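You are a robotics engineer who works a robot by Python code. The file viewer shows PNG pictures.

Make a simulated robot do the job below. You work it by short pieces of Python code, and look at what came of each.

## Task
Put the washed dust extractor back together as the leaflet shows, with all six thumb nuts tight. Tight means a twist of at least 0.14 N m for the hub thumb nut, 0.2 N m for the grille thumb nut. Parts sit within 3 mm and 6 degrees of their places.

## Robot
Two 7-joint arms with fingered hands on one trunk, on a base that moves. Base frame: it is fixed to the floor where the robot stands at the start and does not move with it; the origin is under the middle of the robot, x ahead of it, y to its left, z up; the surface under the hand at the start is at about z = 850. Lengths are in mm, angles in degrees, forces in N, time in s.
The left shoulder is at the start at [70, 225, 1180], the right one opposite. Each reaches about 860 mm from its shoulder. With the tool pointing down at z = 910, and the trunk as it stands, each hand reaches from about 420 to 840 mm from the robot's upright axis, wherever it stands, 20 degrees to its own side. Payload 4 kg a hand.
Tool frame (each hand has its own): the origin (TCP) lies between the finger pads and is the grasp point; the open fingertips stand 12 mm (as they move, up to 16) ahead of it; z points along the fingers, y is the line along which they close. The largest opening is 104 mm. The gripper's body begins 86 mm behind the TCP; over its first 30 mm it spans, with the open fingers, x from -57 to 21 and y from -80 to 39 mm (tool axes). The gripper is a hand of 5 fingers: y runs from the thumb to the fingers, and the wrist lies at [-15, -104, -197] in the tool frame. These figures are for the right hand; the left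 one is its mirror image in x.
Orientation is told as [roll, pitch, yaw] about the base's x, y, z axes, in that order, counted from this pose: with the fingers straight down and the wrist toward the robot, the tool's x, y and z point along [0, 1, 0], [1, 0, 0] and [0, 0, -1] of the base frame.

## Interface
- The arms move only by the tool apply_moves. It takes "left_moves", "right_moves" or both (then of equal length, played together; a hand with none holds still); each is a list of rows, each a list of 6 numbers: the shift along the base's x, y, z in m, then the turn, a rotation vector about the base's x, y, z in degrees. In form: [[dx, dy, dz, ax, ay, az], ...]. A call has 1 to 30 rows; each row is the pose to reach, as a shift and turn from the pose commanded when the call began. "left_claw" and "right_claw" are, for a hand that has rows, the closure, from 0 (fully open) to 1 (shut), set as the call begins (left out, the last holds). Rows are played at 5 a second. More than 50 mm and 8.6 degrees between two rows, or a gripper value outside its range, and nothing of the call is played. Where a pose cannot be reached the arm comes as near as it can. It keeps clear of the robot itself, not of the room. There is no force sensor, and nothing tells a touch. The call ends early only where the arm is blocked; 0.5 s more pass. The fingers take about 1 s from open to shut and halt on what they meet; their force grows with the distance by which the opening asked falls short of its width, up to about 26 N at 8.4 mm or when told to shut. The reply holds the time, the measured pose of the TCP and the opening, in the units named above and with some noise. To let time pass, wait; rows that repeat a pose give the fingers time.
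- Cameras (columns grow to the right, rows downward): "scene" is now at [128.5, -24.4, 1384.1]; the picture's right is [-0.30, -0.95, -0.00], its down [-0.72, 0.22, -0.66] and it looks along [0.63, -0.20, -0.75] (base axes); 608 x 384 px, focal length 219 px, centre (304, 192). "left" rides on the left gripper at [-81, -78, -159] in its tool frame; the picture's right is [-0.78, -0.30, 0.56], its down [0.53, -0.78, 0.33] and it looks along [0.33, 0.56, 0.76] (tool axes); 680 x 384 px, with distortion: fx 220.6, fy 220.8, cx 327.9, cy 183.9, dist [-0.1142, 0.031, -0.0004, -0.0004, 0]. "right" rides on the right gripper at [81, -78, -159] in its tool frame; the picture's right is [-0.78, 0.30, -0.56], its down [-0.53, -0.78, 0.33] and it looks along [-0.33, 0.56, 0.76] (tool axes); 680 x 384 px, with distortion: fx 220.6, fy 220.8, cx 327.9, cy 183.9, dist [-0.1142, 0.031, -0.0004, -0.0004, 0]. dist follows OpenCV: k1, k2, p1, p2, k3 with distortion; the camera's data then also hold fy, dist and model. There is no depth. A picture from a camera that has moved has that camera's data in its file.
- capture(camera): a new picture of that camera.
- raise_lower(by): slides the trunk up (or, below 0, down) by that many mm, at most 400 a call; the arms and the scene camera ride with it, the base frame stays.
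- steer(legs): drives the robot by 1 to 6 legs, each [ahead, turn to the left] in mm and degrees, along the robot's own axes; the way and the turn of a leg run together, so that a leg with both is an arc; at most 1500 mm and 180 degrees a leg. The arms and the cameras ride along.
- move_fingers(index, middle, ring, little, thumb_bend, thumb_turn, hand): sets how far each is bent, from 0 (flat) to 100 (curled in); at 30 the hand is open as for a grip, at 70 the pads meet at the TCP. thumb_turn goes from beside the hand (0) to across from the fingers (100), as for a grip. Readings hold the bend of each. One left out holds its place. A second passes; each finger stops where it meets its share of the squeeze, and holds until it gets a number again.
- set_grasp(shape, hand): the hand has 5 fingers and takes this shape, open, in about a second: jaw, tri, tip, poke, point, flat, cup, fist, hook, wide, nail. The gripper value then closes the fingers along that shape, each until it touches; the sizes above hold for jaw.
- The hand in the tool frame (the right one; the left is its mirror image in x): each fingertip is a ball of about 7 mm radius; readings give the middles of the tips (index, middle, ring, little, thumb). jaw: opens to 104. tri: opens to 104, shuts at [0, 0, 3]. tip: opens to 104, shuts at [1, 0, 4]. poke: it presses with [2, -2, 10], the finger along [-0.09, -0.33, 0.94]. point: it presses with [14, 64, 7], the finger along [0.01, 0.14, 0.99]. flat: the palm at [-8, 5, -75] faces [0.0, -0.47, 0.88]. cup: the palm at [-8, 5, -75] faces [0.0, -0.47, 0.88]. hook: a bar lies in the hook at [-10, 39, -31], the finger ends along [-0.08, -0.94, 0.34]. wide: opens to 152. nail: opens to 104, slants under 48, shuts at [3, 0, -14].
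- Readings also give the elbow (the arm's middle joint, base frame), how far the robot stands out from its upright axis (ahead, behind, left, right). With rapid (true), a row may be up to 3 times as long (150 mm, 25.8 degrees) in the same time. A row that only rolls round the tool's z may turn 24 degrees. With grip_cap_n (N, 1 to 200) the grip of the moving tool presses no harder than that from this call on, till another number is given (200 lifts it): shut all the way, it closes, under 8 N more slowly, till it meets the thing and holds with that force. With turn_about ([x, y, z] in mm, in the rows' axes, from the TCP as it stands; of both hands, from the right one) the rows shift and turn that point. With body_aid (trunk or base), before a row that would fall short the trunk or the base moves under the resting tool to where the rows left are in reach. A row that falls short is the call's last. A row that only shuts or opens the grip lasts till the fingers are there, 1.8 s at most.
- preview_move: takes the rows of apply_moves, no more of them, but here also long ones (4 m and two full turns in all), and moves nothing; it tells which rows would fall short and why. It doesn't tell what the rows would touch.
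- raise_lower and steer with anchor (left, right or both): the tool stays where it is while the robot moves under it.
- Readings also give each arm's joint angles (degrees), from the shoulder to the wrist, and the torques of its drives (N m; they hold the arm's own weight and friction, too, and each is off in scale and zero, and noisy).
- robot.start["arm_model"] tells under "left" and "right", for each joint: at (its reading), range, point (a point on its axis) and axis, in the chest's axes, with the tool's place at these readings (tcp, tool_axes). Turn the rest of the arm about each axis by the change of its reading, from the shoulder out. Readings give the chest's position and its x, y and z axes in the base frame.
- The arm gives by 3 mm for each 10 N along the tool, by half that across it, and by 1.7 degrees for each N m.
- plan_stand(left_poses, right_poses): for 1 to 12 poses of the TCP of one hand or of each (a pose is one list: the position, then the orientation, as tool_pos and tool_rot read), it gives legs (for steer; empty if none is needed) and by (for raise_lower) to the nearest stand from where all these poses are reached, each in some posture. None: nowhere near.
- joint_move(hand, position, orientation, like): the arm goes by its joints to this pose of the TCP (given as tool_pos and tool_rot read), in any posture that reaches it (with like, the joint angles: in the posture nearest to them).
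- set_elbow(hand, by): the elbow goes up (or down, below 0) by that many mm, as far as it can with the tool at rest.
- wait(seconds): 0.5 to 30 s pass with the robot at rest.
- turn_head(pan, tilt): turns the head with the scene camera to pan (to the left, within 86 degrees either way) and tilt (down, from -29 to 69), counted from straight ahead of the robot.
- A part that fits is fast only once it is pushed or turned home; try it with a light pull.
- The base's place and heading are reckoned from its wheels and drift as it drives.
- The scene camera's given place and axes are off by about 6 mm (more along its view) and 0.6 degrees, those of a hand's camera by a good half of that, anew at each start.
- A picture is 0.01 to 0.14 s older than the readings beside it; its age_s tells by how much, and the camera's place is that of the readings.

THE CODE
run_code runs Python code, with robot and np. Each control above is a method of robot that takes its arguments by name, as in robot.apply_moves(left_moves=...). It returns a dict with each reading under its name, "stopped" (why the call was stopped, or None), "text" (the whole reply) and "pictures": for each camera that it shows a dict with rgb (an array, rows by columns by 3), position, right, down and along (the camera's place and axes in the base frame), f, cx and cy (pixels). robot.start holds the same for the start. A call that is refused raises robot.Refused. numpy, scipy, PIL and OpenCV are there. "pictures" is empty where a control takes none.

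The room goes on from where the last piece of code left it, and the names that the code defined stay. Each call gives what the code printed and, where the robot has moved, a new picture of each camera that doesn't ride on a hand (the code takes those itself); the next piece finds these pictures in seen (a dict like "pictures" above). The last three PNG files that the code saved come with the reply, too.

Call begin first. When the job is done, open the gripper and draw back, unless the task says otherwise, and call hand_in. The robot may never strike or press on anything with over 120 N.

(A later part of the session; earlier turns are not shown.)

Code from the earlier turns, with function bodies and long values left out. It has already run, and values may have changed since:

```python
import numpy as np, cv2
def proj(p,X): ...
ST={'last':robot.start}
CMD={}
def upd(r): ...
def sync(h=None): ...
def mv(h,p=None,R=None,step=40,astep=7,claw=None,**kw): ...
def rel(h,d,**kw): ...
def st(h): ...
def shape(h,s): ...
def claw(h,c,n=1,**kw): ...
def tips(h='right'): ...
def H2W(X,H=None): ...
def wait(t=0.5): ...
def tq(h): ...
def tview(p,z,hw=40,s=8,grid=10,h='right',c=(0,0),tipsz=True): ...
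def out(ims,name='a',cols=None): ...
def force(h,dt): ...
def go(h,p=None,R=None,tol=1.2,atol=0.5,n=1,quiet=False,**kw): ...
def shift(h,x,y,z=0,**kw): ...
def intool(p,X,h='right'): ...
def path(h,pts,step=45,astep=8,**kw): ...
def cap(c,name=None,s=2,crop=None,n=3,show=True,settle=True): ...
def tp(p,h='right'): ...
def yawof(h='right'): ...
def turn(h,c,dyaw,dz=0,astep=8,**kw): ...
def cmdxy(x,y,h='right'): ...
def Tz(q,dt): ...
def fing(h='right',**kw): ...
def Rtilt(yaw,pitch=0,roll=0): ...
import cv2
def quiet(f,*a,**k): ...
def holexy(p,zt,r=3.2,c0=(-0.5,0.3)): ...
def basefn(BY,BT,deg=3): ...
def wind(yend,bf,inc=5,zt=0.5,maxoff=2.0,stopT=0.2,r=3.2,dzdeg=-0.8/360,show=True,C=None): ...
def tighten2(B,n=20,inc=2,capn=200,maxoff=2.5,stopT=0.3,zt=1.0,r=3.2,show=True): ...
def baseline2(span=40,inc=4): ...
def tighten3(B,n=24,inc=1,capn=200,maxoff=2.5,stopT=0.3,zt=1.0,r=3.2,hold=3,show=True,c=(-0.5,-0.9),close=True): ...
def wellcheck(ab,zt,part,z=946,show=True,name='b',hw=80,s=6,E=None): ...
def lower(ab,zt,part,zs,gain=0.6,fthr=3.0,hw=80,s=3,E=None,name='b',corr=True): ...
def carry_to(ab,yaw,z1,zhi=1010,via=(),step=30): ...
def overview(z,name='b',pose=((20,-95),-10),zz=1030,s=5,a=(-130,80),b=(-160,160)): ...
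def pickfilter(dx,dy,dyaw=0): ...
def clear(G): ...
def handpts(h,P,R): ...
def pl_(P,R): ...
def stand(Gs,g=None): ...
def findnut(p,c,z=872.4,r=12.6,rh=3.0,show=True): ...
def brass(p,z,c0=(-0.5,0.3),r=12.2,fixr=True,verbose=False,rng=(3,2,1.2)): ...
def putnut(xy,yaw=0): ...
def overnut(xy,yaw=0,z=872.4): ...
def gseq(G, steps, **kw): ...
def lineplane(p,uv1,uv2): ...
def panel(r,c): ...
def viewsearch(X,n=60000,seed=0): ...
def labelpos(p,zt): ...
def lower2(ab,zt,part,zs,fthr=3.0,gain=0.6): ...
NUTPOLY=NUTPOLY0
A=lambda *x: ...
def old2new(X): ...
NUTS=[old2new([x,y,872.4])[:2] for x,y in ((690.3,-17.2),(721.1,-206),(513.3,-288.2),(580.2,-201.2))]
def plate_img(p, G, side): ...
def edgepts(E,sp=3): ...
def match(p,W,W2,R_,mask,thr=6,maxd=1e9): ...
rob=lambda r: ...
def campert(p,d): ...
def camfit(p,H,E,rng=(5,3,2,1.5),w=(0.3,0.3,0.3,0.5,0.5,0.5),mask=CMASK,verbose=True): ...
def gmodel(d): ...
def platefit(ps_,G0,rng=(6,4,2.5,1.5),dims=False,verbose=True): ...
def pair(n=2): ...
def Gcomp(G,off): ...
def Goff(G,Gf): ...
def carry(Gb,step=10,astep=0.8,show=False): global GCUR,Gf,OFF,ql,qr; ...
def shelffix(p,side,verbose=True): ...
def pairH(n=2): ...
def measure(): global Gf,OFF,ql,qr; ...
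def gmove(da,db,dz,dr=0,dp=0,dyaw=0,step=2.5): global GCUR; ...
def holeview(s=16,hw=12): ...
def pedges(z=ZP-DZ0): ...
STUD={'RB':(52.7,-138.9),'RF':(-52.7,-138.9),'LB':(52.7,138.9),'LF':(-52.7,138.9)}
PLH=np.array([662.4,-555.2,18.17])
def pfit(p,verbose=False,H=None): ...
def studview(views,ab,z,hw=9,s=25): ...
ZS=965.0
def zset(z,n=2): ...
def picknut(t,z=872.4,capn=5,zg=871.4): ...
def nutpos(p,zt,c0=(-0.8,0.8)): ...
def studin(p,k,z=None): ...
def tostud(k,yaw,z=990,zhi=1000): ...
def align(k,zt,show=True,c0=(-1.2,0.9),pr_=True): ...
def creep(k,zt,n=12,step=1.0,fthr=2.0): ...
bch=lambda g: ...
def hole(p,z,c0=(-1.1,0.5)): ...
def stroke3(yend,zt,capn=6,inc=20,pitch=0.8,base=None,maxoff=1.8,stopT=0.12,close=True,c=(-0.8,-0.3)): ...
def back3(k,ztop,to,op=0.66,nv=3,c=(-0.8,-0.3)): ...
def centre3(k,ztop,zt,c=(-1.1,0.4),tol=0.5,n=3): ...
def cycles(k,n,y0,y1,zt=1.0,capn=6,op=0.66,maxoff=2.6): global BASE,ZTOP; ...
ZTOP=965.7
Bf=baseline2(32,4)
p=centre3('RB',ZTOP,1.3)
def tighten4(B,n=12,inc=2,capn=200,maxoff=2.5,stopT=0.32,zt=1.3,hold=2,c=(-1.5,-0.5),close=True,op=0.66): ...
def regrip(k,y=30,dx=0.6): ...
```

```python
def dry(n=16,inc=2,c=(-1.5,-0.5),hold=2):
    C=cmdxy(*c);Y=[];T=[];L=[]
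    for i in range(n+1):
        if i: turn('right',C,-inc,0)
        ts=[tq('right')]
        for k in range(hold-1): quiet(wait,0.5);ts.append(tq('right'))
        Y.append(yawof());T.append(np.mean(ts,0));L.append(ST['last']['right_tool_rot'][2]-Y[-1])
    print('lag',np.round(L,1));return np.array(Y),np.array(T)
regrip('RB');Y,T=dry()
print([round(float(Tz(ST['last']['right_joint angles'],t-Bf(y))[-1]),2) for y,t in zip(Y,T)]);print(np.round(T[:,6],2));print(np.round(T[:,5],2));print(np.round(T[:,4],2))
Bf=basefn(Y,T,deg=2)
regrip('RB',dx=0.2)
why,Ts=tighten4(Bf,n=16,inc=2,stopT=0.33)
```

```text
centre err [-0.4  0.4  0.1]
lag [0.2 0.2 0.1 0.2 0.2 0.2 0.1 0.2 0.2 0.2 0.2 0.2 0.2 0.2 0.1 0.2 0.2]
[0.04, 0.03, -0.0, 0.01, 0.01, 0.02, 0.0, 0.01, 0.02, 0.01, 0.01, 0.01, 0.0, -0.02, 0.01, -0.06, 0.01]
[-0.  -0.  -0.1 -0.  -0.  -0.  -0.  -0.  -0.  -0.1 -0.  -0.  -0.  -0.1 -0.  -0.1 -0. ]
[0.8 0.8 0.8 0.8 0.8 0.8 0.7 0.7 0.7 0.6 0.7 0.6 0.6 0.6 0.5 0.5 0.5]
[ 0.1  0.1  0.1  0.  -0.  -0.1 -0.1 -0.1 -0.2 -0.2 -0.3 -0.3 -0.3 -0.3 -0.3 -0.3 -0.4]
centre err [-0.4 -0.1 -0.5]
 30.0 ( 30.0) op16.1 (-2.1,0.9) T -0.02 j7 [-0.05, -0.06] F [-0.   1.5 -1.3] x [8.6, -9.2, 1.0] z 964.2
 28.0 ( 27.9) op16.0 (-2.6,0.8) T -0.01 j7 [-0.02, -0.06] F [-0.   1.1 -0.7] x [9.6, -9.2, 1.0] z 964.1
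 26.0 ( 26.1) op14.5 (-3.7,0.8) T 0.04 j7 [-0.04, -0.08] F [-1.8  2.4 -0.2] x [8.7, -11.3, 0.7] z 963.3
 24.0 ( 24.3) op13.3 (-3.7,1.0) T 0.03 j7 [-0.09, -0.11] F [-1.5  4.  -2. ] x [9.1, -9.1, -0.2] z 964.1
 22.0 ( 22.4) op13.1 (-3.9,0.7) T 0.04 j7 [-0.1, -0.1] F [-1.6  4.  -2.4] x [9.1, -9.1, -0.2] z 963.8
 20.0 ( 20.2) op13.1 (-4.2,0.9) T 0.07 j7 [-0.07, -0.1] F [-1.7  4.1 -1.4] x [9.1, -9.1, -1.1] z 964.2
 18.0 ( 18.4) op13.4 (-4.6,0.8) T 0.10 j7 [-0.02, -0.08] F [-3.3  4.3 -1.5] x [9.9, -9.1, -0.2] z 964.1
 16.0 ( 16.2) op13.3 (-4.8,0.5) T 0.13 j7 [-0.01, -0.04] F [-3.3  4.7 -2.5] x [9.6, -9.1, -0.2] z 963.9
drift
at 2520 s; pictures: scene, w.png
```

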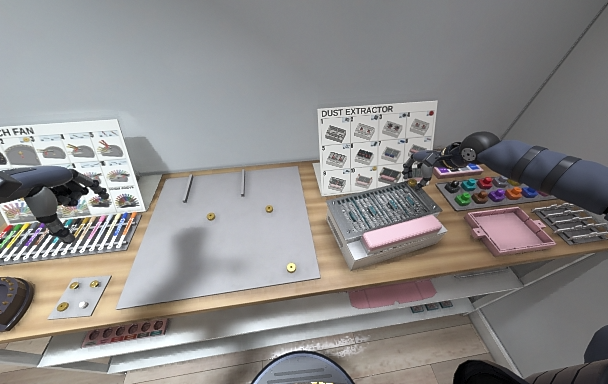

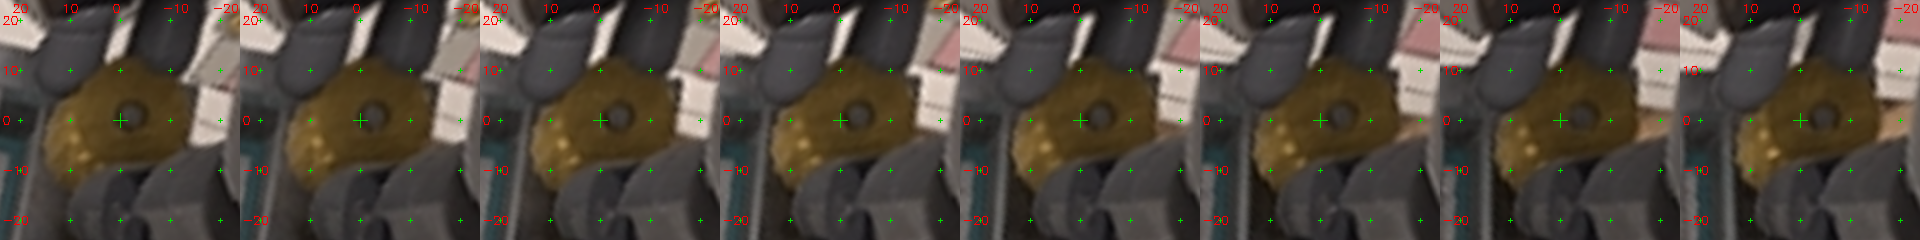

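```python
def unwrap(p,x,z0=0,z1=-12,r=11.7,s=5):
    # side of the nut, unrolled over world angle facing the camera
    d=np.array(p['position'])[:2]-x[:2];a0=np.degrees(np.arctan2(d[1],d[0]))
    th=np.radians(np.arange(-180,180,0.5));zz=np.linspace(z0,z1,30)
    X=np.stack([x[0]+r*np.cos(th)[None]+0*zz[:,None],x[1]+r*np.sin(th)[None]+0*zz[:,None],x[2]+zz[:,None]+0*th[None]],-1)
    uv=proj(p,X.reshape(-1,3)).astype(np.float32)
    im=cv2.remap(p['rgb'],uv[:,0].reshape(30,-1),uv[:,1].reshape(30,-1),cv2.INTER_CUBIC)
    vis=np.abs((np.degrees(th)-a0+180)%360-180)<80
    im=im*vis[None,:,None]
    return np.roll(im,int(-2*(UA0+180-90)),1)[:,:360+120].astype(np.uint8)
UA0=120
def tighten4(B,n=12,inc=2,capn=200,maxoff=2.5,stopT=0.32,zt=1.3,hold=2,c=(-1.5,-0.5),close=True,op=0.66):
    global UA0
    if close: claw('right',1.0,8,grip_cap_n=capn)
    C=cmdxy(*c); ims=[];Ts=[];why=None;x0=None;un=[];UA0=yawof()+135-60
    for i in range(n+1):
        if i: rr=turn('right',C,-inc,0)
        ts=[np.array(tq('right'))]
        for k in range(hold-1):
            quiet(wait,0.5); ts.append(np.array(tq('right')))
        t=np.mean(ts,0); y=yawof('right')
        W=Tz(ST['last']['right_joint angles'],t-B(y)); Ts.append(float(W[-1]))
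        p=cap('right',settle=False,n=3); xh=hole(p,tp(p)[2]+zt,(-1.1,0.5) if x0 is None else xl);xl=intool(p,xh)[:2]
        if x0 is None: x0=xl
        tp_=ST['last']['right_fingertips']
        print('%5.1f lag %4.1f op%.1f (%.1f,%.1f) T %.2f j7 %.2f'%(y,ST['last']['right_tool_rot'][2]-y,ST['last']['right_opening'],xl[0],xl[1],Ts[-1],(t-B(y))[6]),'F',np.round(W[:3],1),'x',[tp_[k][0] for k in (0,1,4)],'z',round(tp(p)[2],1))
        ims.append(tview(p,tp(p)[2]+zt,hw=24,s=5,tipsz=False));un.append(unwrap(p,xh))
        if np.hypot(*(xl-x0))>maxoff: why='drift';break
        if len(Ts)>2 and np.mean(Ts[-3:])>stopT: why='torque';break
    if op: claw('right',op,3)
    print(why);out(ims[-16:],'w',cols=8)
    U=np.vstack(un).astype(float);U=np.clip(U*255/np.percentile(U,99.5),0,255).astype(np.uint8);out(cv2.resize(U,None,fx=3,fy=1.5),'u')
    return why,Ts
regrip('RB',dx=0.0)
why,Ts=tighten4(Bf,n=11,inc=3,stopT=0.33,c=(-1.0,-0.3))
```

```text
centre err [ 0.1 -0.1 -0.4]
 30.0 lag  0.3 op15.4 (-0.7,-0.3) T -0.02 j7 -0.01 F [ 0.8  0.2 -0.8] x [8.8, -8.6, -0.5] z 964.6
 27.0 lag  0.3 op15.3 (-1.0,-0.4) T 0.02 j7 -0.00 F [ 0.3  0.6 -0.6] x [8.8, -8.6, -0.5] z 964.5
 24.0 lag  0.3 op15.3 (-1.4,-0.5) T 0.02 j7 -0.01 F [ 0.2  1.  -0.5] x [8.8, -8.6, -1.6] z 964.8
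 21.0 lag  0.3 op15.1 (-1.5,-0.4) T 0.05 j7 -0.03 F [-0.1  2.  -0.6] x [9.2, -9.5, -0.4] z 965.9
 18.0 lag -0.1 op13.5 (-0.9,-0.5) T 0.04 j7 -0.05 F [ 0.9  1.9 -0.6] x [9.3, -4.0, 3.4] z 965.1
 15.0 lag  0.4 op14.2 (-2.0,-0.4) T -0.03 j7 -0.08 F [ 1.6  2.  -0.8] x [9.8, -8.4, -0.3] z 965.1
 12.0 lag  0.0 op14.9 (-1.2,0.6) T -0.01 j7 0.00 F [-0.   0.2 -0.8] x [10.9, -12.5, 1.2] z 964.9
  9.0 lag -0.2 op13.8 (1.7,0.8) T 0.04 j7 0.15 F [-1.8 -2.2  0.1] x [9.7, -11.6, 1.5] z 964.9
drift
at 2537 s; pictures: scene, w.png, u.png
```

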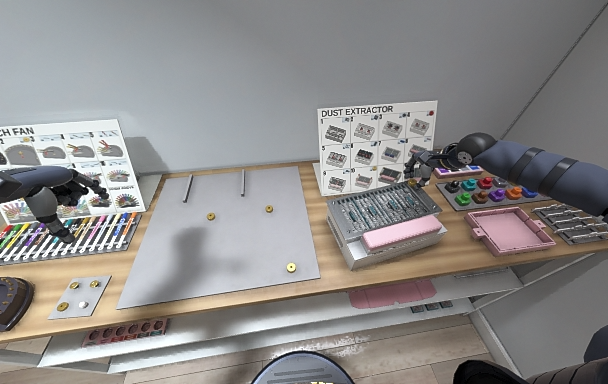

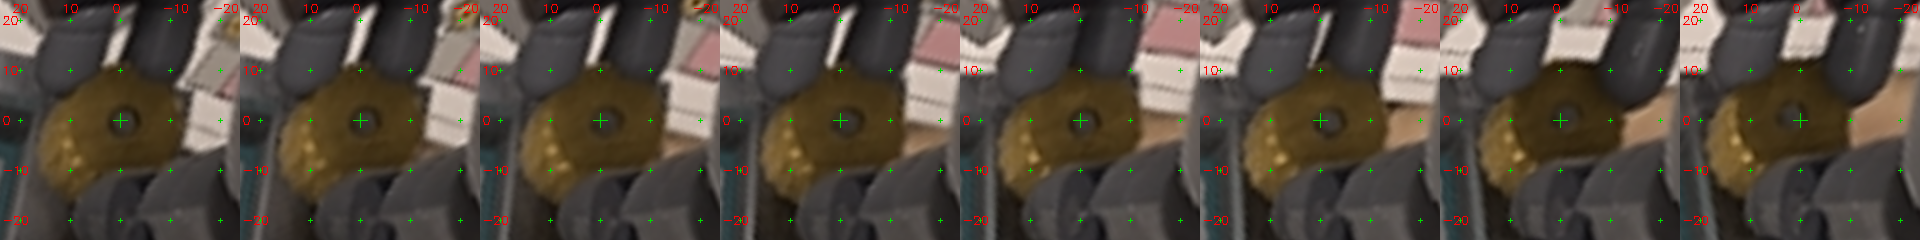

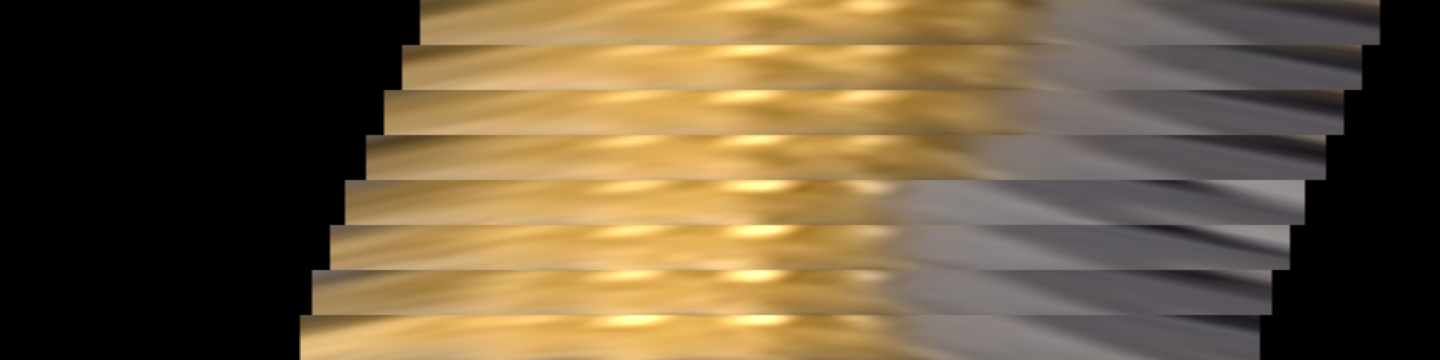

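```python
regrip('RB',dx=0.6)
why,Ts=tighten4(Bf,n=16,inc=2,stopT=0.33,maxoff=3.5)
```

```text
centre err [ 0.1 -0.  -0.3]
 30.0 lag -0.0 op15.7 (-2.1,0.4) T 0.00 j7 -0.04 F [-0.2  1.5 -2.4] x [8.6, -7.8, 2.0] z 964.5
 28.0 lag  0.1 op15.7 (-2.5,0.4) T 0.01 j7 -0.04 F [-0.5  1.6 -3.2] x [8.0, -8.0, 0.4] z 964.3
 26.0 lag  0.2 op15.6 (-2.7,0.4) T -0.03 j7 -0.11 F [-0.6  3.1 -3.8] x [8.0, -8.0, 0.1] z 964.7
 24.0 lag -0.0 op15.5 (-3.1,0.5) T -0.01 j7 -0.09 F [-0.5  3.2 -4.1] x [8.0, -8.0, 0.1] z 965.0
 22.0 lag  0.2 op14.9 (-4.5,1.0) T -0.02 j7 -0.14 F [-1.1  4.6 -4.4] x [9.4, -10.6, -2.4] z 964.6
 20.0 lag  0.4 op14.5 (-4.6,0.7) T 0.07 j7 -0.09 F [-1.5  5.  -4.3] x [8.9, -10.6, -2.4] z 964.5
 18.0 lag  0.1 op14.1 (-3.8,0.5) T 0.09 j7 -0.09 F [-1.1  5.8 -4.6] x [10.3, -6.8, -0.3] z 964.8
 16.0 lag  0.1 op14.1 (-3.4,0.4) T 0.03 j7 -0.09 F [ 0.1  4.5 -4.3] x [10.3, -6.0, -0.3] z 963.9
 14.0 lag  0.8 op15.0 (-5.5,0.2) T 0.12 j7 -0.09 F [-3.2  7.1 -4.1] x [9.0, -12.1, 1.2] z 965.0
 12.0 lag  0.7 op14.6 (-5.4,0.3) T 0.22 j7 -0.05 F [-3.4  8.1 -4.4] x [9.0, -12.1, 1.2] z 964.8
 10.0 lag  1.0 op14.5 (-6.2,0.3) T 0.20 j7 -0.06 F [-4.3  8.4 -4.2] x [8.7, -13.1, -1.7] z 964.9
drift
at 2558 s; pictures: scene, w.png, u.png
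```

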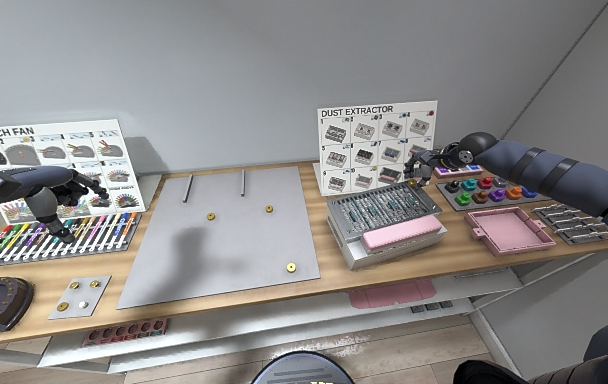

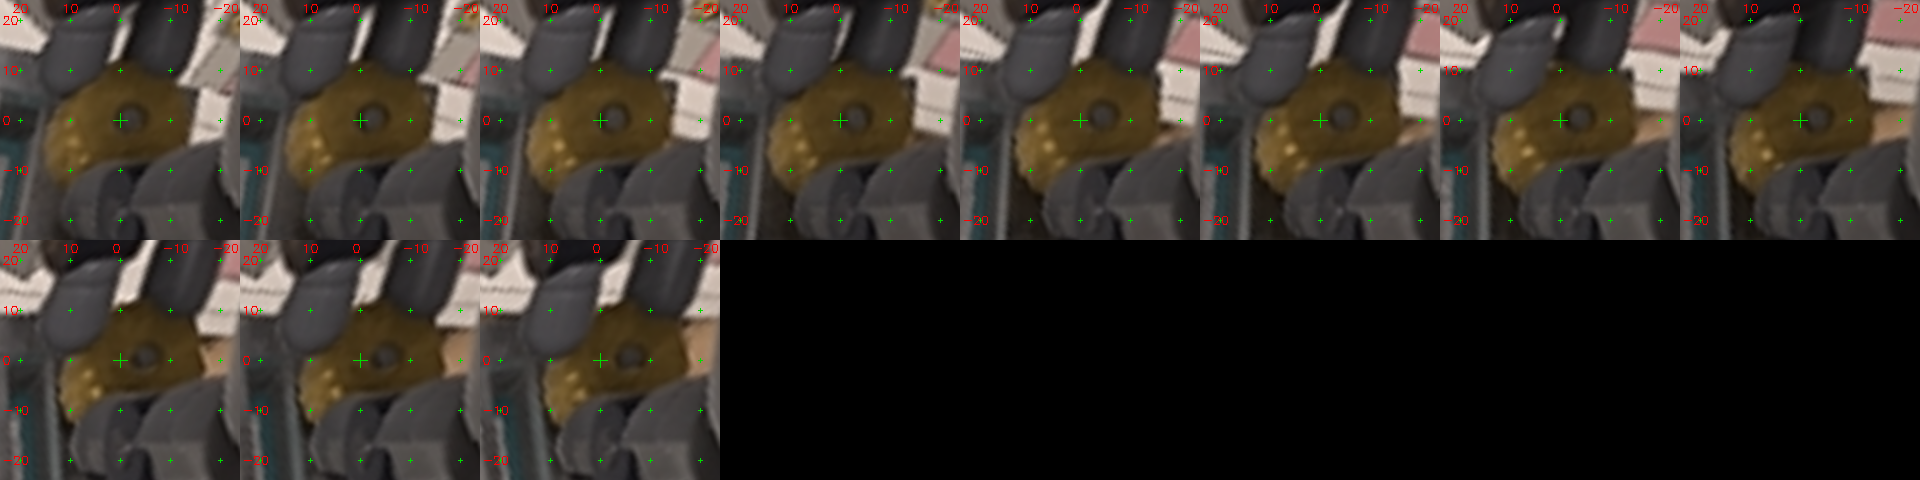

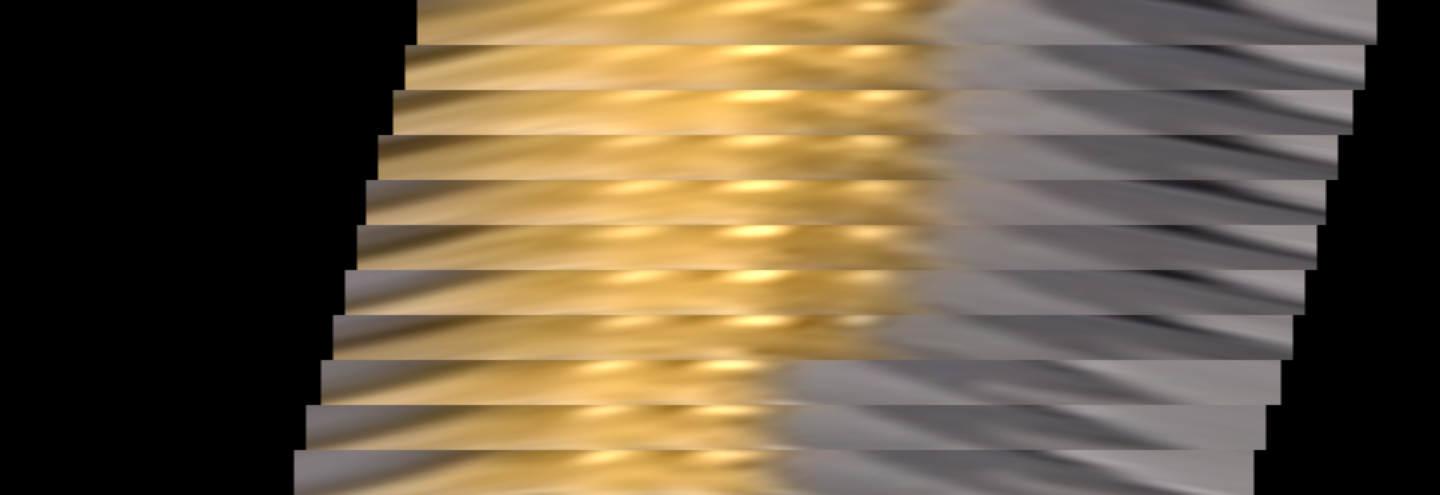

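```python
rel('right',[0,0,25],step=6,quiet=True);turn('right',cmdxy(0,0),30-yawof())
p=cap('right');pfit(p,True)
for kw in (dict(index=40,middle=55,thumb_bend=55),dict(middle=62,thumb_bend=62),dict(thumb_turn=92),dict(thumb_turn=85),dict(thumb_turn=100,middle=55,thumb_bend=55)):
    r=upd(robot.move_fingers(hand='right',**kw));print(kw);tips()
```

```text
fit [662.91, -555.07, 18.14, 1.44] n 164 inl 146 med 0.12
{'index': 40, 'middle': 55, 'thumb_bend': 55}
fingers open 58.7 bend [40.0, 55.0, 95.0, 96.0, 54.0, 100.0] tips [[6.3, 46.4, 3.6], [-11.0, 26.5, 3.9], [-25.1, -7.1, -55.9], [-35.6, -8.3, -61.9], [-0.7, -27.8, 3.8]]
{'middle': 62, 'thumb_bend': 62}
fingers open 49.9 bend [40.0, 62.0, 95.0, 96.0, 61.0, 100.0] tips [[6.3, 46.4, 3.6], [-12.0, 18.6, 3.8], [-25.1, -7.1, -55.9], [-35.6, -8.3, -61.9], [1.3, -19.2, 2.9]]
{'thumb_turn': 92}
fingers open 50.5 bend [40.0, 62.0, 95.0, 96.0, 60.0, 95.0] tips [[6.3, 46.4, 3.6], [-12.0, 18.6, 3.8], [-25.1, -7.1, -55.9], [-35.6, -8.3, -61.9], [9.9, -19.8, 2.2]]
{'thumb_turn': 85}
fingers open 52.3 bend [40.0, 62.0, 95.0, 96.0, 63.0, 89.0] tips [[6.3, 46.4, 3.6], [-12.0, 18.6, 3.8], [-25.1, -7.1, -55.9], [-35.6, -8.3, -61.9], [20.0, -19.8, 2.7]]
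{'thumb_turn': 100, 'middle': 55, 'thumb_bend': 55}
fingers open 58.5 bend [40.0, 55.0, 95.0, 96.0, 55.0, 100.0] tips [[6.3, 46.4, 3.6], [-11.1, 26.7, 3.3], [-25.1, -7.1, -55.9], [-35.6, -8.3, -61.9], [0.3, -27.9, 2.9]]
at 2565 s; pictures: scene
```

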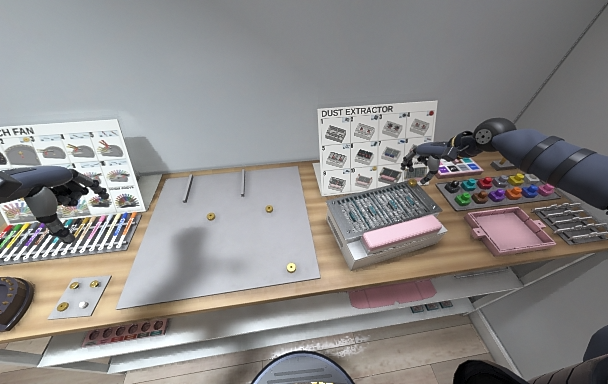

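```python
def twist(B,n=12,inc=2,maxoff=3.0,stopT=0.33,zt=1.3,hold=2,c=(-5.6,-0.6),c0=(-6.2,0.4),closer=None,Fmax=8):
    global UA0
    C=cmdxy(*c); ims=[];Ts=[];why=None;x0=None;un=[];UA0=yawof()+135-60;xl=c0
    for i in range(-1,n+1):
        if i==0 and closer: closer()
        if i>0: rr=turn('right',C,-inc,0)
        ts=[np.array(tq('right'))]
        for k in range(hold-1):
            quiet(wait,0.5); ts.append(np.array(tq('right')))
        t=np.mean(ts,0); y=yawof('right')
        W=Tz(ST['last']['right_joint angles'],t-B(y))
        p=cap('right',settle=False,n=3); xh=hole(p,tp(p)[2]+zt,xl);xl=intool(p,xh)[:2]
        R=CMD['right'][1];Ft=R.T@W[:3];dn_=np.r_[(xh[:2]-tp(p)[:2])/1000,0]
        Tn=float(W[-1]-np.cross(dn_,W[:3])[2]);Ts.append(Tn)
        if x0 is None: x0=xl
        tp_=ST['last']['right_fingertips']
        print('%5.1f lag %4.1f (%.1f,%.1f) T %.2f Tn %.2f j7 %.2f'%(y,ST['last']['right_tool_rot'][2]-y,xl[0],xl[1],W[-1],Tn,(t-B(y))[6]),'Ft',np.round(Ft*[1,1,-1],1),[tp_[k][:2] for k in (0,1,4)],'z',round(tp(p)[2],1))
        ims.append(tview(p,tp(p)[2]+zt,hw=24,s=5,tipsz=False,c=(round(c[0]),0)));un.append(unwrap(p,xh))
        if np.hypot(*(xl-x0))>maxoff: why='drift';break
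        if np.hypot(*W[:2])>Fmax: why='side';break
        if len(Ts)>2 and np.mean(Ts[-3:])>stopT: why='torque';break
    print(why);out(ims[-16:],'w',cols=8)
    U=np.vstack(un).astype(float);U=np.clip(U*255/np.percentile(U,99.5),0,255).astype(np.uint8);out(cv2.resize(U,None,fx=3,fy=1.5),'u')
    return why,Ts
shift('right',5,0,-18,step=6,quiet=True)
turn('right',cmdxy(-5.6,-0.6),6);turn('right',cmdxy(-5.6,-0.6),-6)
p=centre3('RB',ZTOP,1.3,c=(-6.2,0.4))
Y,T=dry(n=12,inc=2,c=(-5.6,-0.6),hold=1);Bf=basefn(Y,T,deg=2)
turn('right',cmdxy(-5.6,-0.6),36-yawof());turn('right',cmdxy(-5.6,-0.6),-6)
p=centre3('RB',ZTOP,1.3,c=(-6.2,0.4))
def cl(): fing(middle=75,thumb_bend=75);wait(1.0)
why,Ts=twist(Bf,n=10,closer=cl)
fing(middle=55,thumb_bend=55)
```

```text
centre err [ 1.5 -0.2  1. ]
lag [ 0.1 -0.  -0.  -0.  -0.1  0.1 -0.1 -0.1  0.1 -0.1 -0.1 -0.  -0. ]
centre err [ 1.1  0.7 -0.6]
 30.0 lag  0.1 (-6.8,0.1) T -0.05 Tn -0.05 j7 -0.03 Ft [-0.  -0.3  0.3] [[6.3, 46.4], [-11.1, 26.7], [0.3, -27.9]] z 964.9
 30.0 lag -0.0 (-6.8,3.8) T -0.14 Tn -0.10 j7 -0.06 Ft [ 1.7 -8.2  2.4] [[6.3, 46.4], [-10.4, 20.1], [0.7, -9.8]] z 964.9
drift
at 2587 s; pictures: scene, w.png, u.png
```

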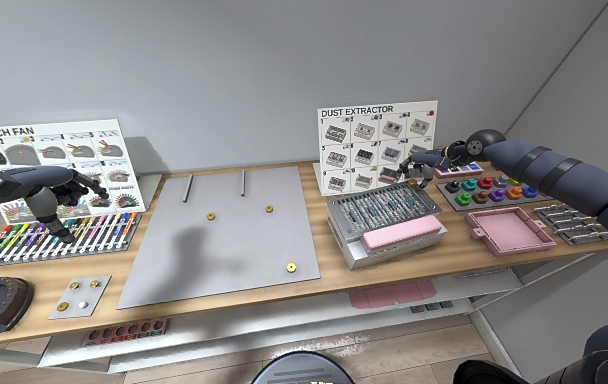

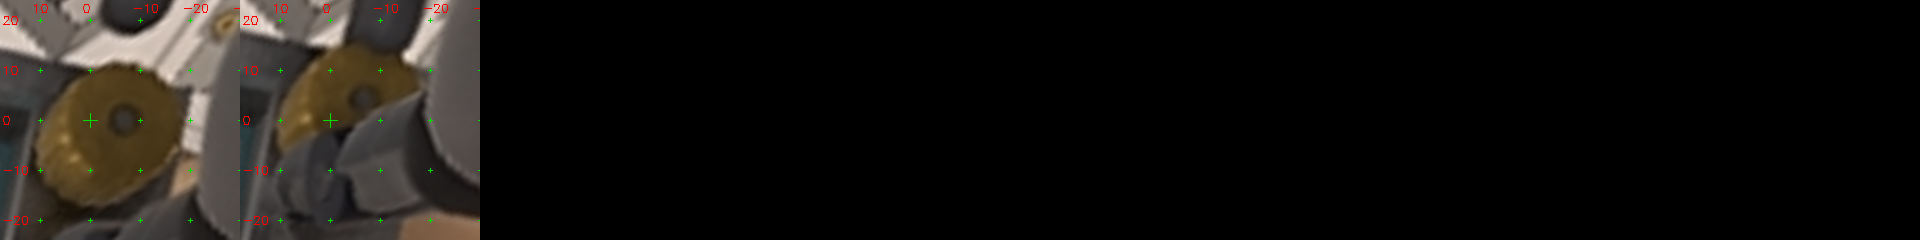

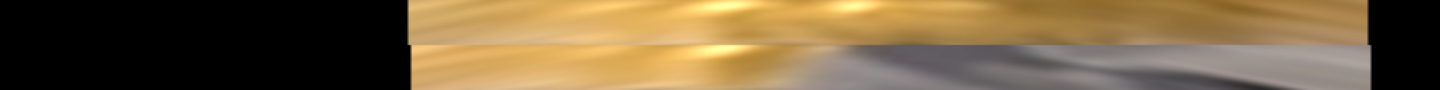

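```python
rel('right',[0,0,25],step=6,quiet=True);shape('right','tri');claw('right',0.62,3,grip_cap_n=5)
def studviews(k,yaws):
    W=H2W((*STUD[k],0),PLH);views=[]
    mv('right',[W[0],W[1],995],Rtilt(yaws[0]),step=25,astep=7,quiet=True)
    for yaw in yaws:
        go('right',[W[0],W[1],988],Rtilt(yaw),astep=7)
        p=cap('right');pfit(p,True);views.append(p)
    out(studview(views,np.round(STUD[k]),ZS),'a',cols=4);return views
STUD['RF']=(-52.0,-137.4)
views=studviews('RF',(-100,-50,5,60))
```

```text
right t 2597.1 pos [ 657.  -700.5  988. ] rot [  0.2   0.3 -99.8] err [1.2 1.5 0. ] aerr [ 0.3 -0.2  0.2] open 40.0 q [  83.   59.  -90.   98.   63. -114.  140.]
fit [661.92, -554.57, 18.23, 1.42] n 105 inl 103 med 0.13
right t 2600.1 pos [ 655.  -702.3  988.9] rot [  0.   -0.2 -50.3] err [-0.8 -0.3  0.9] aerr [-0.2 -0.1 -0.3] open 40.0 q [ 83.  74. -92. 115.  48. -88. 100.]
fit [661.56, -555.85, 18.27, 1.4] n 117 inl 112 med 0.02
right t 2603.7 pos [ 656.4 -702.5  989.2] rot [-0.3 -0.2  4.8] err [ 0.6 -0.5  1.2] aerr [-0.3 -0.2 -0.2] open 40.0 q [ 80.  88. -90. 113.  65. -49.  35.]
fit [662.06, -552.88, 18.15, 1.4] n 122 inl 110 med 0.12
right t 2607.4 pos [ 656.1 -702.4  989.3] rot [-0.1 -0.2 59.7] err [ 0.3 -0.4  1.3] aerr [ 0.1 -0.2 -0.3] open 40.0 q [ 77.  81. -85.  90. 118. -59. -56.]
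fit [662.24, -552.75, 17.99, 1.41] n 135 inl 127 med 0.11
at 2608 s; pictures: scene, a.png
```

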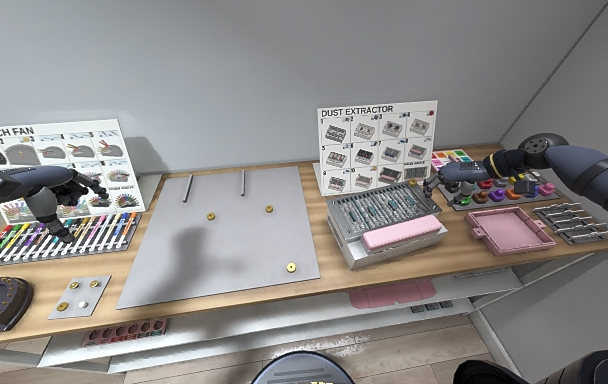

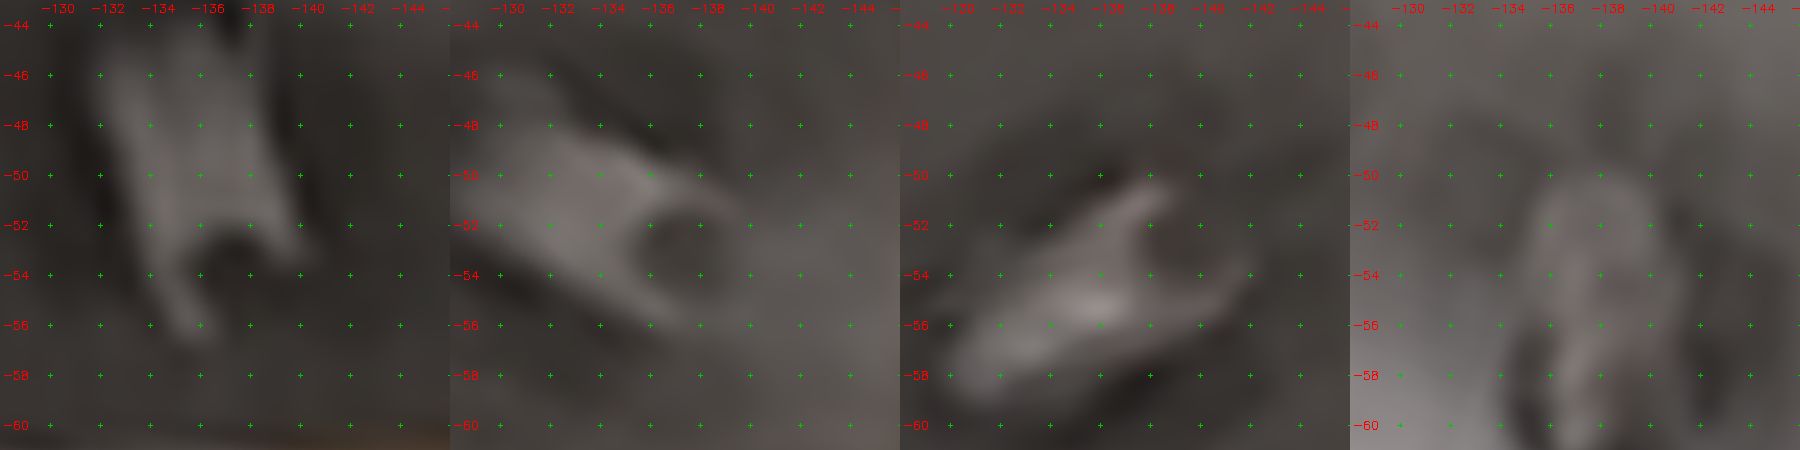

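```python
import inspect
STUD['RF']=(-53.0,-137.8)
P=CMD['right'][0]
path('right',[([P[0],P[1],1010],[0,0,60]),([690,-380,1010],[0,0,20]),([715,-200,1000],[0,0,0])],step=25,astep=5)
p=cap('right');out([p['rgb']],'a')
```

```text
right t 2612.9 pos [ 715.1 -201.   999.2] rot [ 0.1 -0.1  0.2] err [ 0.1 -1.  -0.8] aerr [ 0.1 -0.1  0.2] open 40.0 q [ 84.   5. -89.  82.  47. -85.  83.]
at 2613 s; pictures: scene, a.png
```

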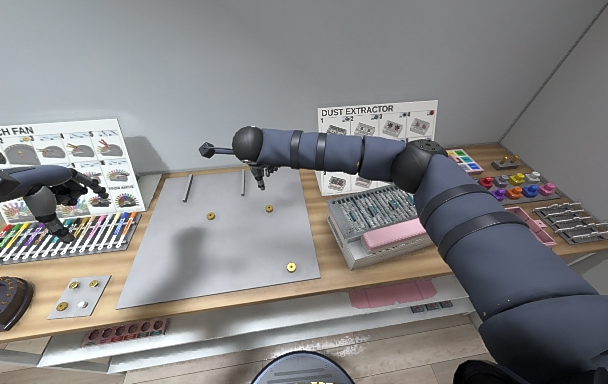

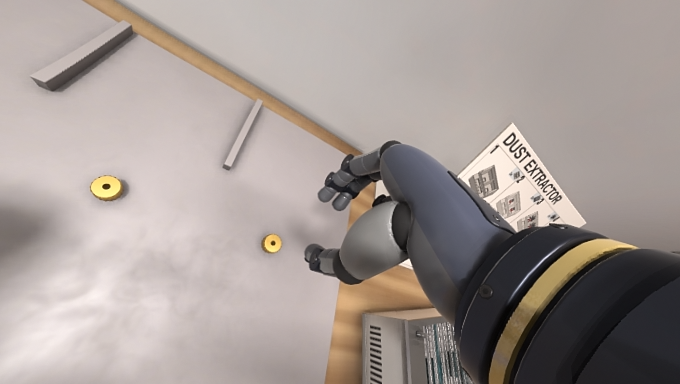

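```python
p,t=overnut(NUTS[1],0); out([tview(p,872.4,30,6)],'a')
```

```text
circle [715.24, -202.55, 872.4, 12.2] n 35 med 0.08
[ -1.4  -0.6 -42.5]
at 2616 s; pictures: scene, a.png
```

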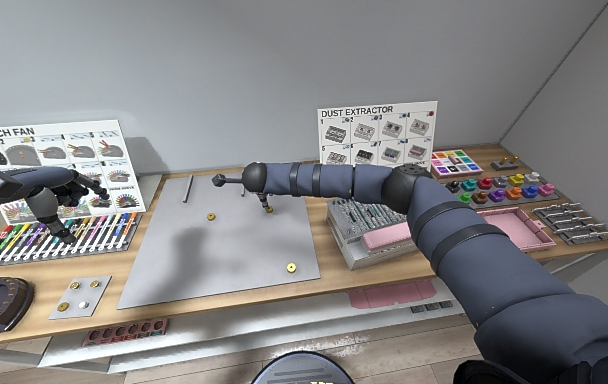

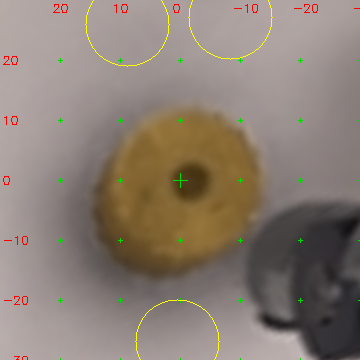

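```python
p=picknut(t); out([tview(p,tp(p)[2]+1,30,6), p['rgb'][100:300,220:420].repeat(2,0).repeat(2,1)[:360,:360]],'a',cols=2)
```

```text
[ 0.2  1.6 -7.1]
tcp [ 714.8 -200.7  871. ] [-0.2 -0.2  1.4]
tri open 18.1 bend [64.0, 64.0, 100.0, 100.0, 61.0, 100.0] tips [[9.2, 14.4, 3.5], [-8.4, 14.6, 3.8], [-25.3, -4.9, -62.0], [-35.7, -6.8, -68.1], [0.3, -19.1, 3.5]]
tri open 16.3 bend [64.0, 65.0, 100.0, 100.0, 62.0, 100.0] tips [[9.2, 14.4, 3.5], [-8.4, 14.6, 3.8], [-24.9, -4.8, -62.6], [-37.1, -5.8, -69.2], [0.3, -19.1, 3.5]]
circle [714.65, -202.15, 889.87, 12.2] n 35 med 0.1
[-0.8 -0.4  1. ]
at 2625 s; pictures: scene, a.png
```

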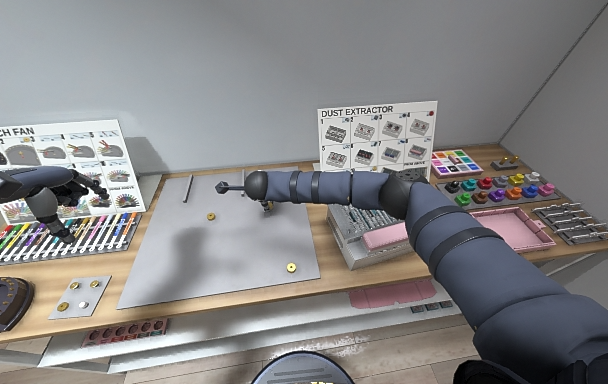

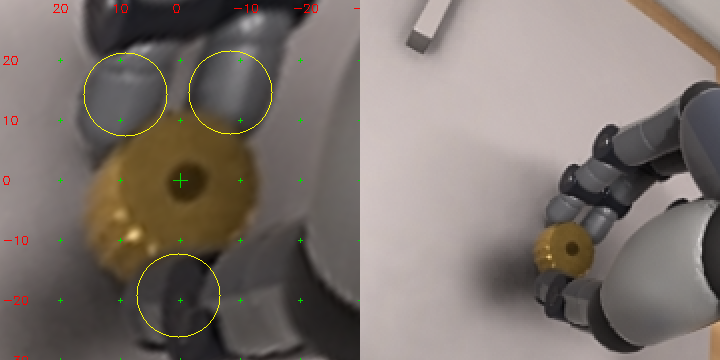

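```python
ZT=1.5;k='RF'
tostud(k,60)
d,p,_=align(k,ZT,c0=(-0.8,-0.2))
shift('right',*d,981-tp(p)[2],quiet=True,step=5)
d,p,_=align(k,ZT,c0=(-0.8,-0.2))
shift('right',*(0.8*d),979-tp(p)[2],quiet=True,step=5)
d,p,im=align(k,ZT,c0=(-0.8,-0.2));out([im,p['rgb'][120:240,260:380].repeat(2,0).repeat(2,1)],'a',cols=2)
```

```text
right t 2633.0 pos [ 654.4 -703.4  991.4] rot [ 0.3  0.  60.1] err [-0.6 -0.7  1.4] aerr [0.1 0.3 0.1] open 18.9 q [ 73.  81. -80.  90. 118. -60. -56.]
hole [-1.1 -0.1] stud [  0.1   3.1 -26.8] d [1.2 3.2] fit [ 663.1 -552.5   18.1    1.4] op 18.9 z 991.8
hole [-1.2 -0.2] stud [ -2.2  -2.3 -14.7] d [-1.  -2.1] fit [ 662.7 -554.9   18.1    1.4] op 18.9 z 979.7
hole [-1.2 -0.2] stud [  0.4   0.6 -14.9] d [1.6 0.8] fit [ 662.2 -552.7   18.     1.4] op 18.9 z 979.9
at 2636 s; pictures: scene, a.png
```

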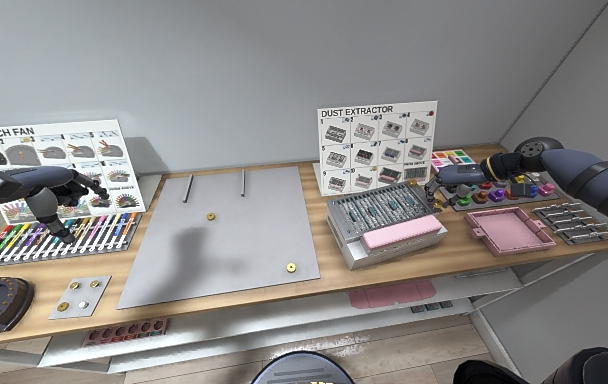

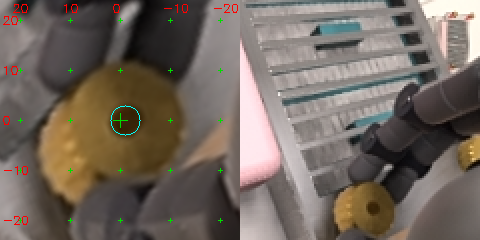

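```python
print(NUTPOLY)
for i in range(4):
    p=cap('right');Hf=pfit(p,True);print(np.round(tp(p),1),np.round(studin(p,k),1))
```

```text
[[296 275]
 [290 240]
 [300 200]
 [315 175]
 [330 150]
 [385 135]
 [470 165]
 [560 215]
 [680 240]
 [680 384]
 [450 384]
 [430 320]
 [350 290]]
fit [662.23, -553.21, 18.12, 1.41] n 125 inl 119 med 0.11
[ 654.3 -700.8  979.9] [ -0.3   0.4 -14.9]
fit [662.21, -553.17, 18.09, 1.41] n 128 inl 118 med 0.12
[ 654.3 -700.8  980. ] [ -0.2   0.3 -14.9]
fit [662.23, -553.1, 18.1, 1.41] n 130 inl 121 med 0.11
[ 654.3 -700.8  980. ] [ -0.2   0.4 -14.9]
fit [662.32, -553.43, 18.1, 1.4] n 131 inl 122 med 0.1
[ 654.3 -700.8  979.9] [ -0.4   0.2 -15. ]
at 2638 s; pictures: scene
```

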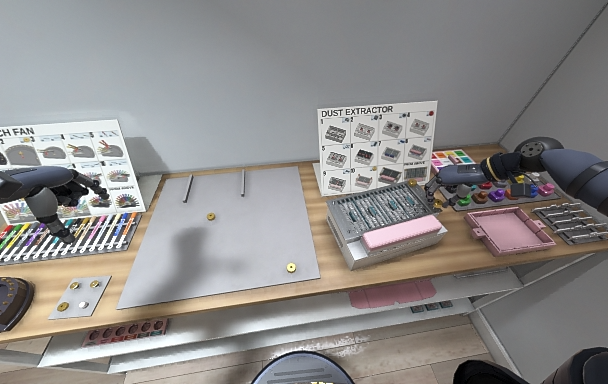

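```python
shift('right',0.6,0.3,0,quiet=True)
p=creep(k,ZT,n=10)
```

```text
hole [-1.2 -0.2] stud [ -2.1  -0.7 -12.7] d [-0.9 -0.4] fit [ 661.7 -555.    18.     1.4] op 18.9 z 977.7
   F [ 0.4  0.3 -0.6] cmd 977.6
hole [-1.2 -0.2] stud [ -1.   -0.2 -11.7] d [0.2 0. ] fit [ 661.8 -554.3   18.     1.4] op 18.9 z 976.7
   F [ 0.5  0.3 -0.8] cmd 976.6
hole [-1.3 -0.2] stud [ -0.6   0.4 -11.2] d [0.6 0.6] fit [ 661.5 -553.8   18.1    1.4] op 18.9 z 976.2
   F [-0.  -0.1  1.3] cmd 975.6
hole [-1.4 -0.1] stud [ -1.6   0.  -10.4] d [-0.2  0.1] fit [ 662.  -554.8   18.2    1.4] op 19.0 z 975.4
   F [ 0.7 -0.3  2.5] cmd 974.6
at 2643 s; pictures: scene, a.png
```

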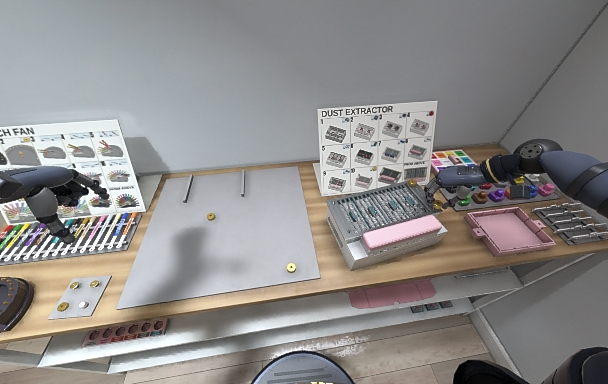

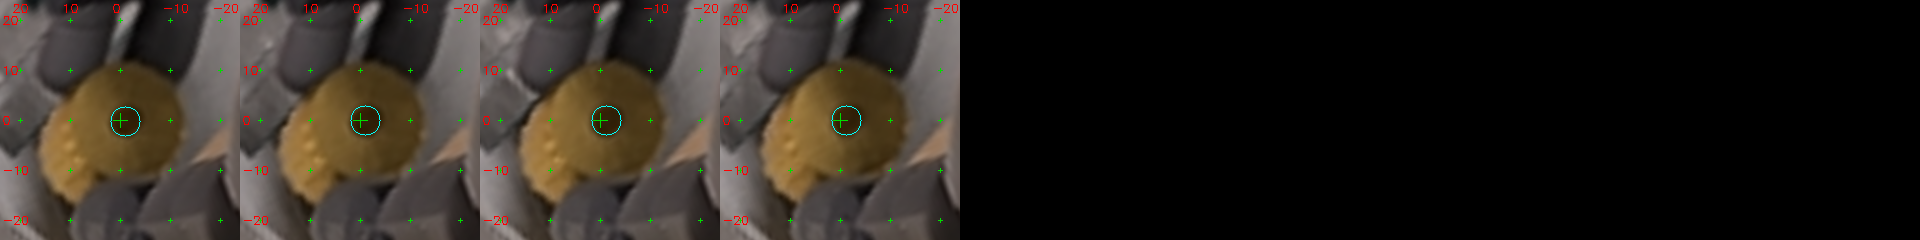

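```python
t0=tq('right')
for i in range(2):
    shift('right',0,0,-0.5,quiet=True);d,p,im=align(k,ZT,show=False);F=force('right',tq('right')-t0);R=CMD['right'][1];print(np.round(F,1),np.round(R.T@F,1),CMD['right'][0]);
out([im],'a');tips()
```

```text
hole [-1.5  0.5] stud [ -1.4   0.2 -10.4] d [ 0.  -0.3] fit [ 662.  -554.7   18.1    1.4] op 19.7 z 975.4
[-0.1 -0.3  0.3] [-0.  -0.3 -0.3] [ 655.2 -700.5  974.1]
hole [-1.6  0.5] stud [ -1.6   0.2 -10.1] d [ 0.1 -0.4] fit [ 661.7 -554.5   18.1    1.4] op 19.9 z 975.1
[-0.4 -0.2  1. ] [ 0.2 -0.4 -1. ] [ 655.2 -700.5  973.6]
tri open 19.9 bend [65.0, 65.0, 100.0, 100.0, 61.0, 100.0] tips [[9.2, 14.4, 3.5], [-8.4, 14.6, 3.8], [-24.9, -4.8, -62.6], [-37.1, -5.8, -69.2], [0.4, -17.5, 2.2]]
at 2645 s; pictures: scene, a.png
```

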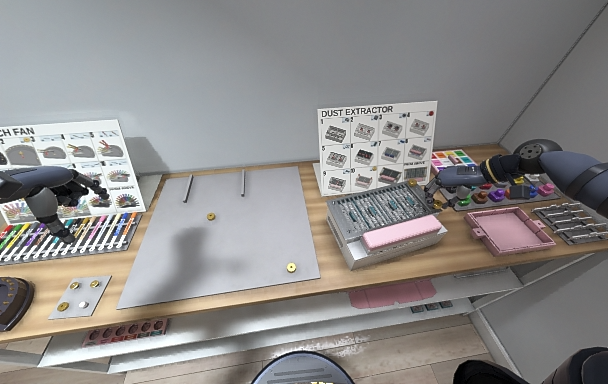

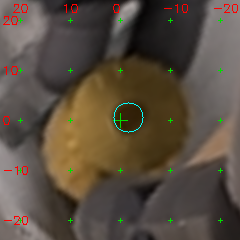

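```python
shift('right',0,0,4,quiet=True,step=2)
d,p,im=align(k,ZT,show=False);tips()
P0=CMD['right'][0].copy()
ims=[im];views=[]
for dx,dy in [(-12,10),(-20,0)]:
    mv('right',P0+[0,0,3],quiet=True);shift('right',dx,dy,0,quiet=True,step=8);wait(0.5)
    p=cap('right');pfit(p,True);views.append(p)
ims+=[cv2.resize(i,(240,240)) for i in studview(views,np.round(STUD[k]),ZS)]
out(studview(views,np.round(STUD[k]),ZS),'a',cols=4);out([im],'b')
```

```text
hole [-0.3  0.3] stud [ -2.1  -0.6 -11.2] d [-1.8 -0.9] fit [ 661.9 -555.1   18.2    1.4] op 17.8 z 976.2
tri open 17.8 bend [63.0, 65.0, 100.0, 100.0, 62.0, 100.0] tips [[8.9, 15.1, 4.0], [-8.4, 14.6, 3.8], [-24.9, -4.8, -62.6], [-37.1, -5.8, -69.2], [0.5, -18.1, 2.9]]
fit [663.22, -553.57, 18.04, 1.47] n 140 inl 125 med 0.12
fit [662.96, -554.02, 18.06, 1.47] n 127 inl 111 med 0.13
at 2651 s; pictures: scene, a.png, b.png
```

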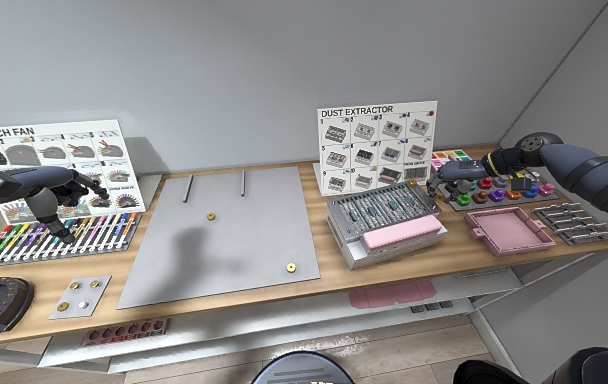

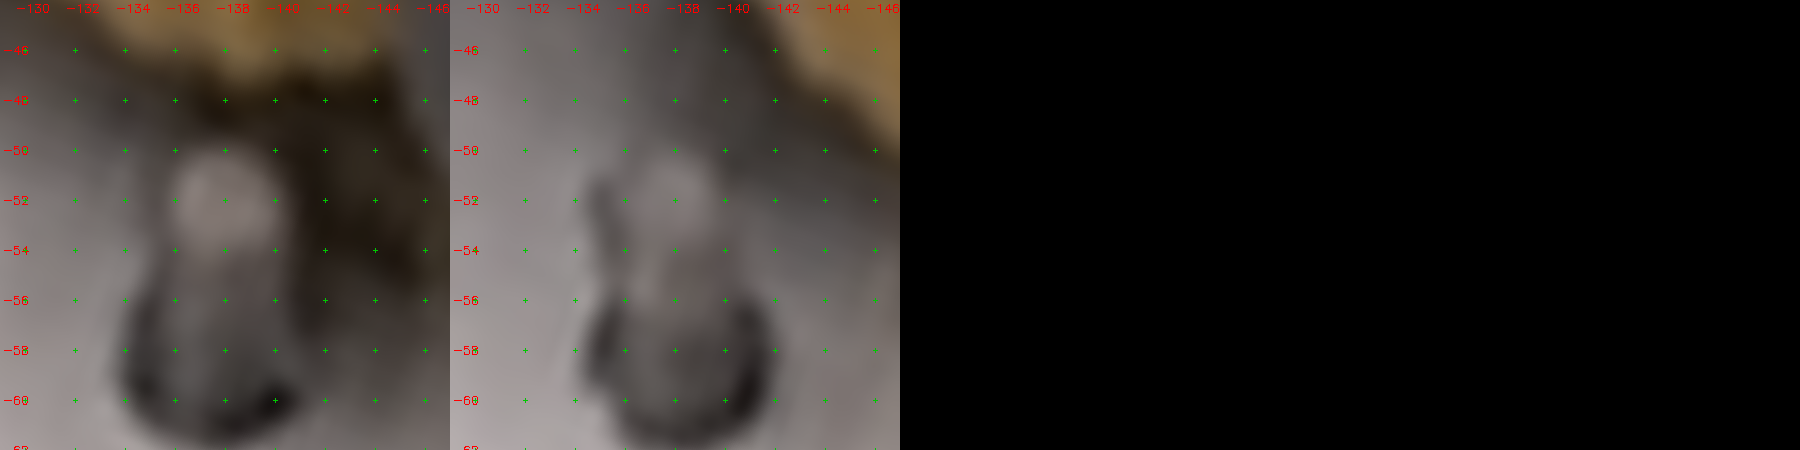

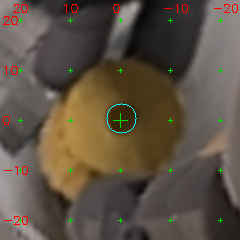

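```python
STUD['RF']=(-52.2,-137.8)
tips()
mv('right',P0+[0,0,3],quiet=True,step=8);wait(0.5)
d,p,im=align(k,ZT,show=False)
print(intool(p,brass(p,tp(p)[2]+ZT,verbose=True)))
out([tview(p,tp(p)[2]+ZT,24,10,tipsz=False)],'a')
```

```text
tri open 19.1 bend [65.0, 65.0, 100.0, 100.0, 61.0, 100.0] tips [[9.4, 14.0, 3.4], [-8.4, 14.6, 3.8], [-24.9, -4.8, -62.6], [-37.1, -5.8, -69.2], [0.0, -18.6, 3.1]]
hole [-1.   0.7] stud [ -2.8   0.4 -16.3] d [-1.8 -0.3] fit [ 662.9 -553.9   18.     1.4] op 20.2 z 981.3
circle [654.25, -699.62, 982.82, 12.2] n 30 med 0.19
[-0.6  0.9  1.5]
at 2653 s; pictures: scene, a.png
```

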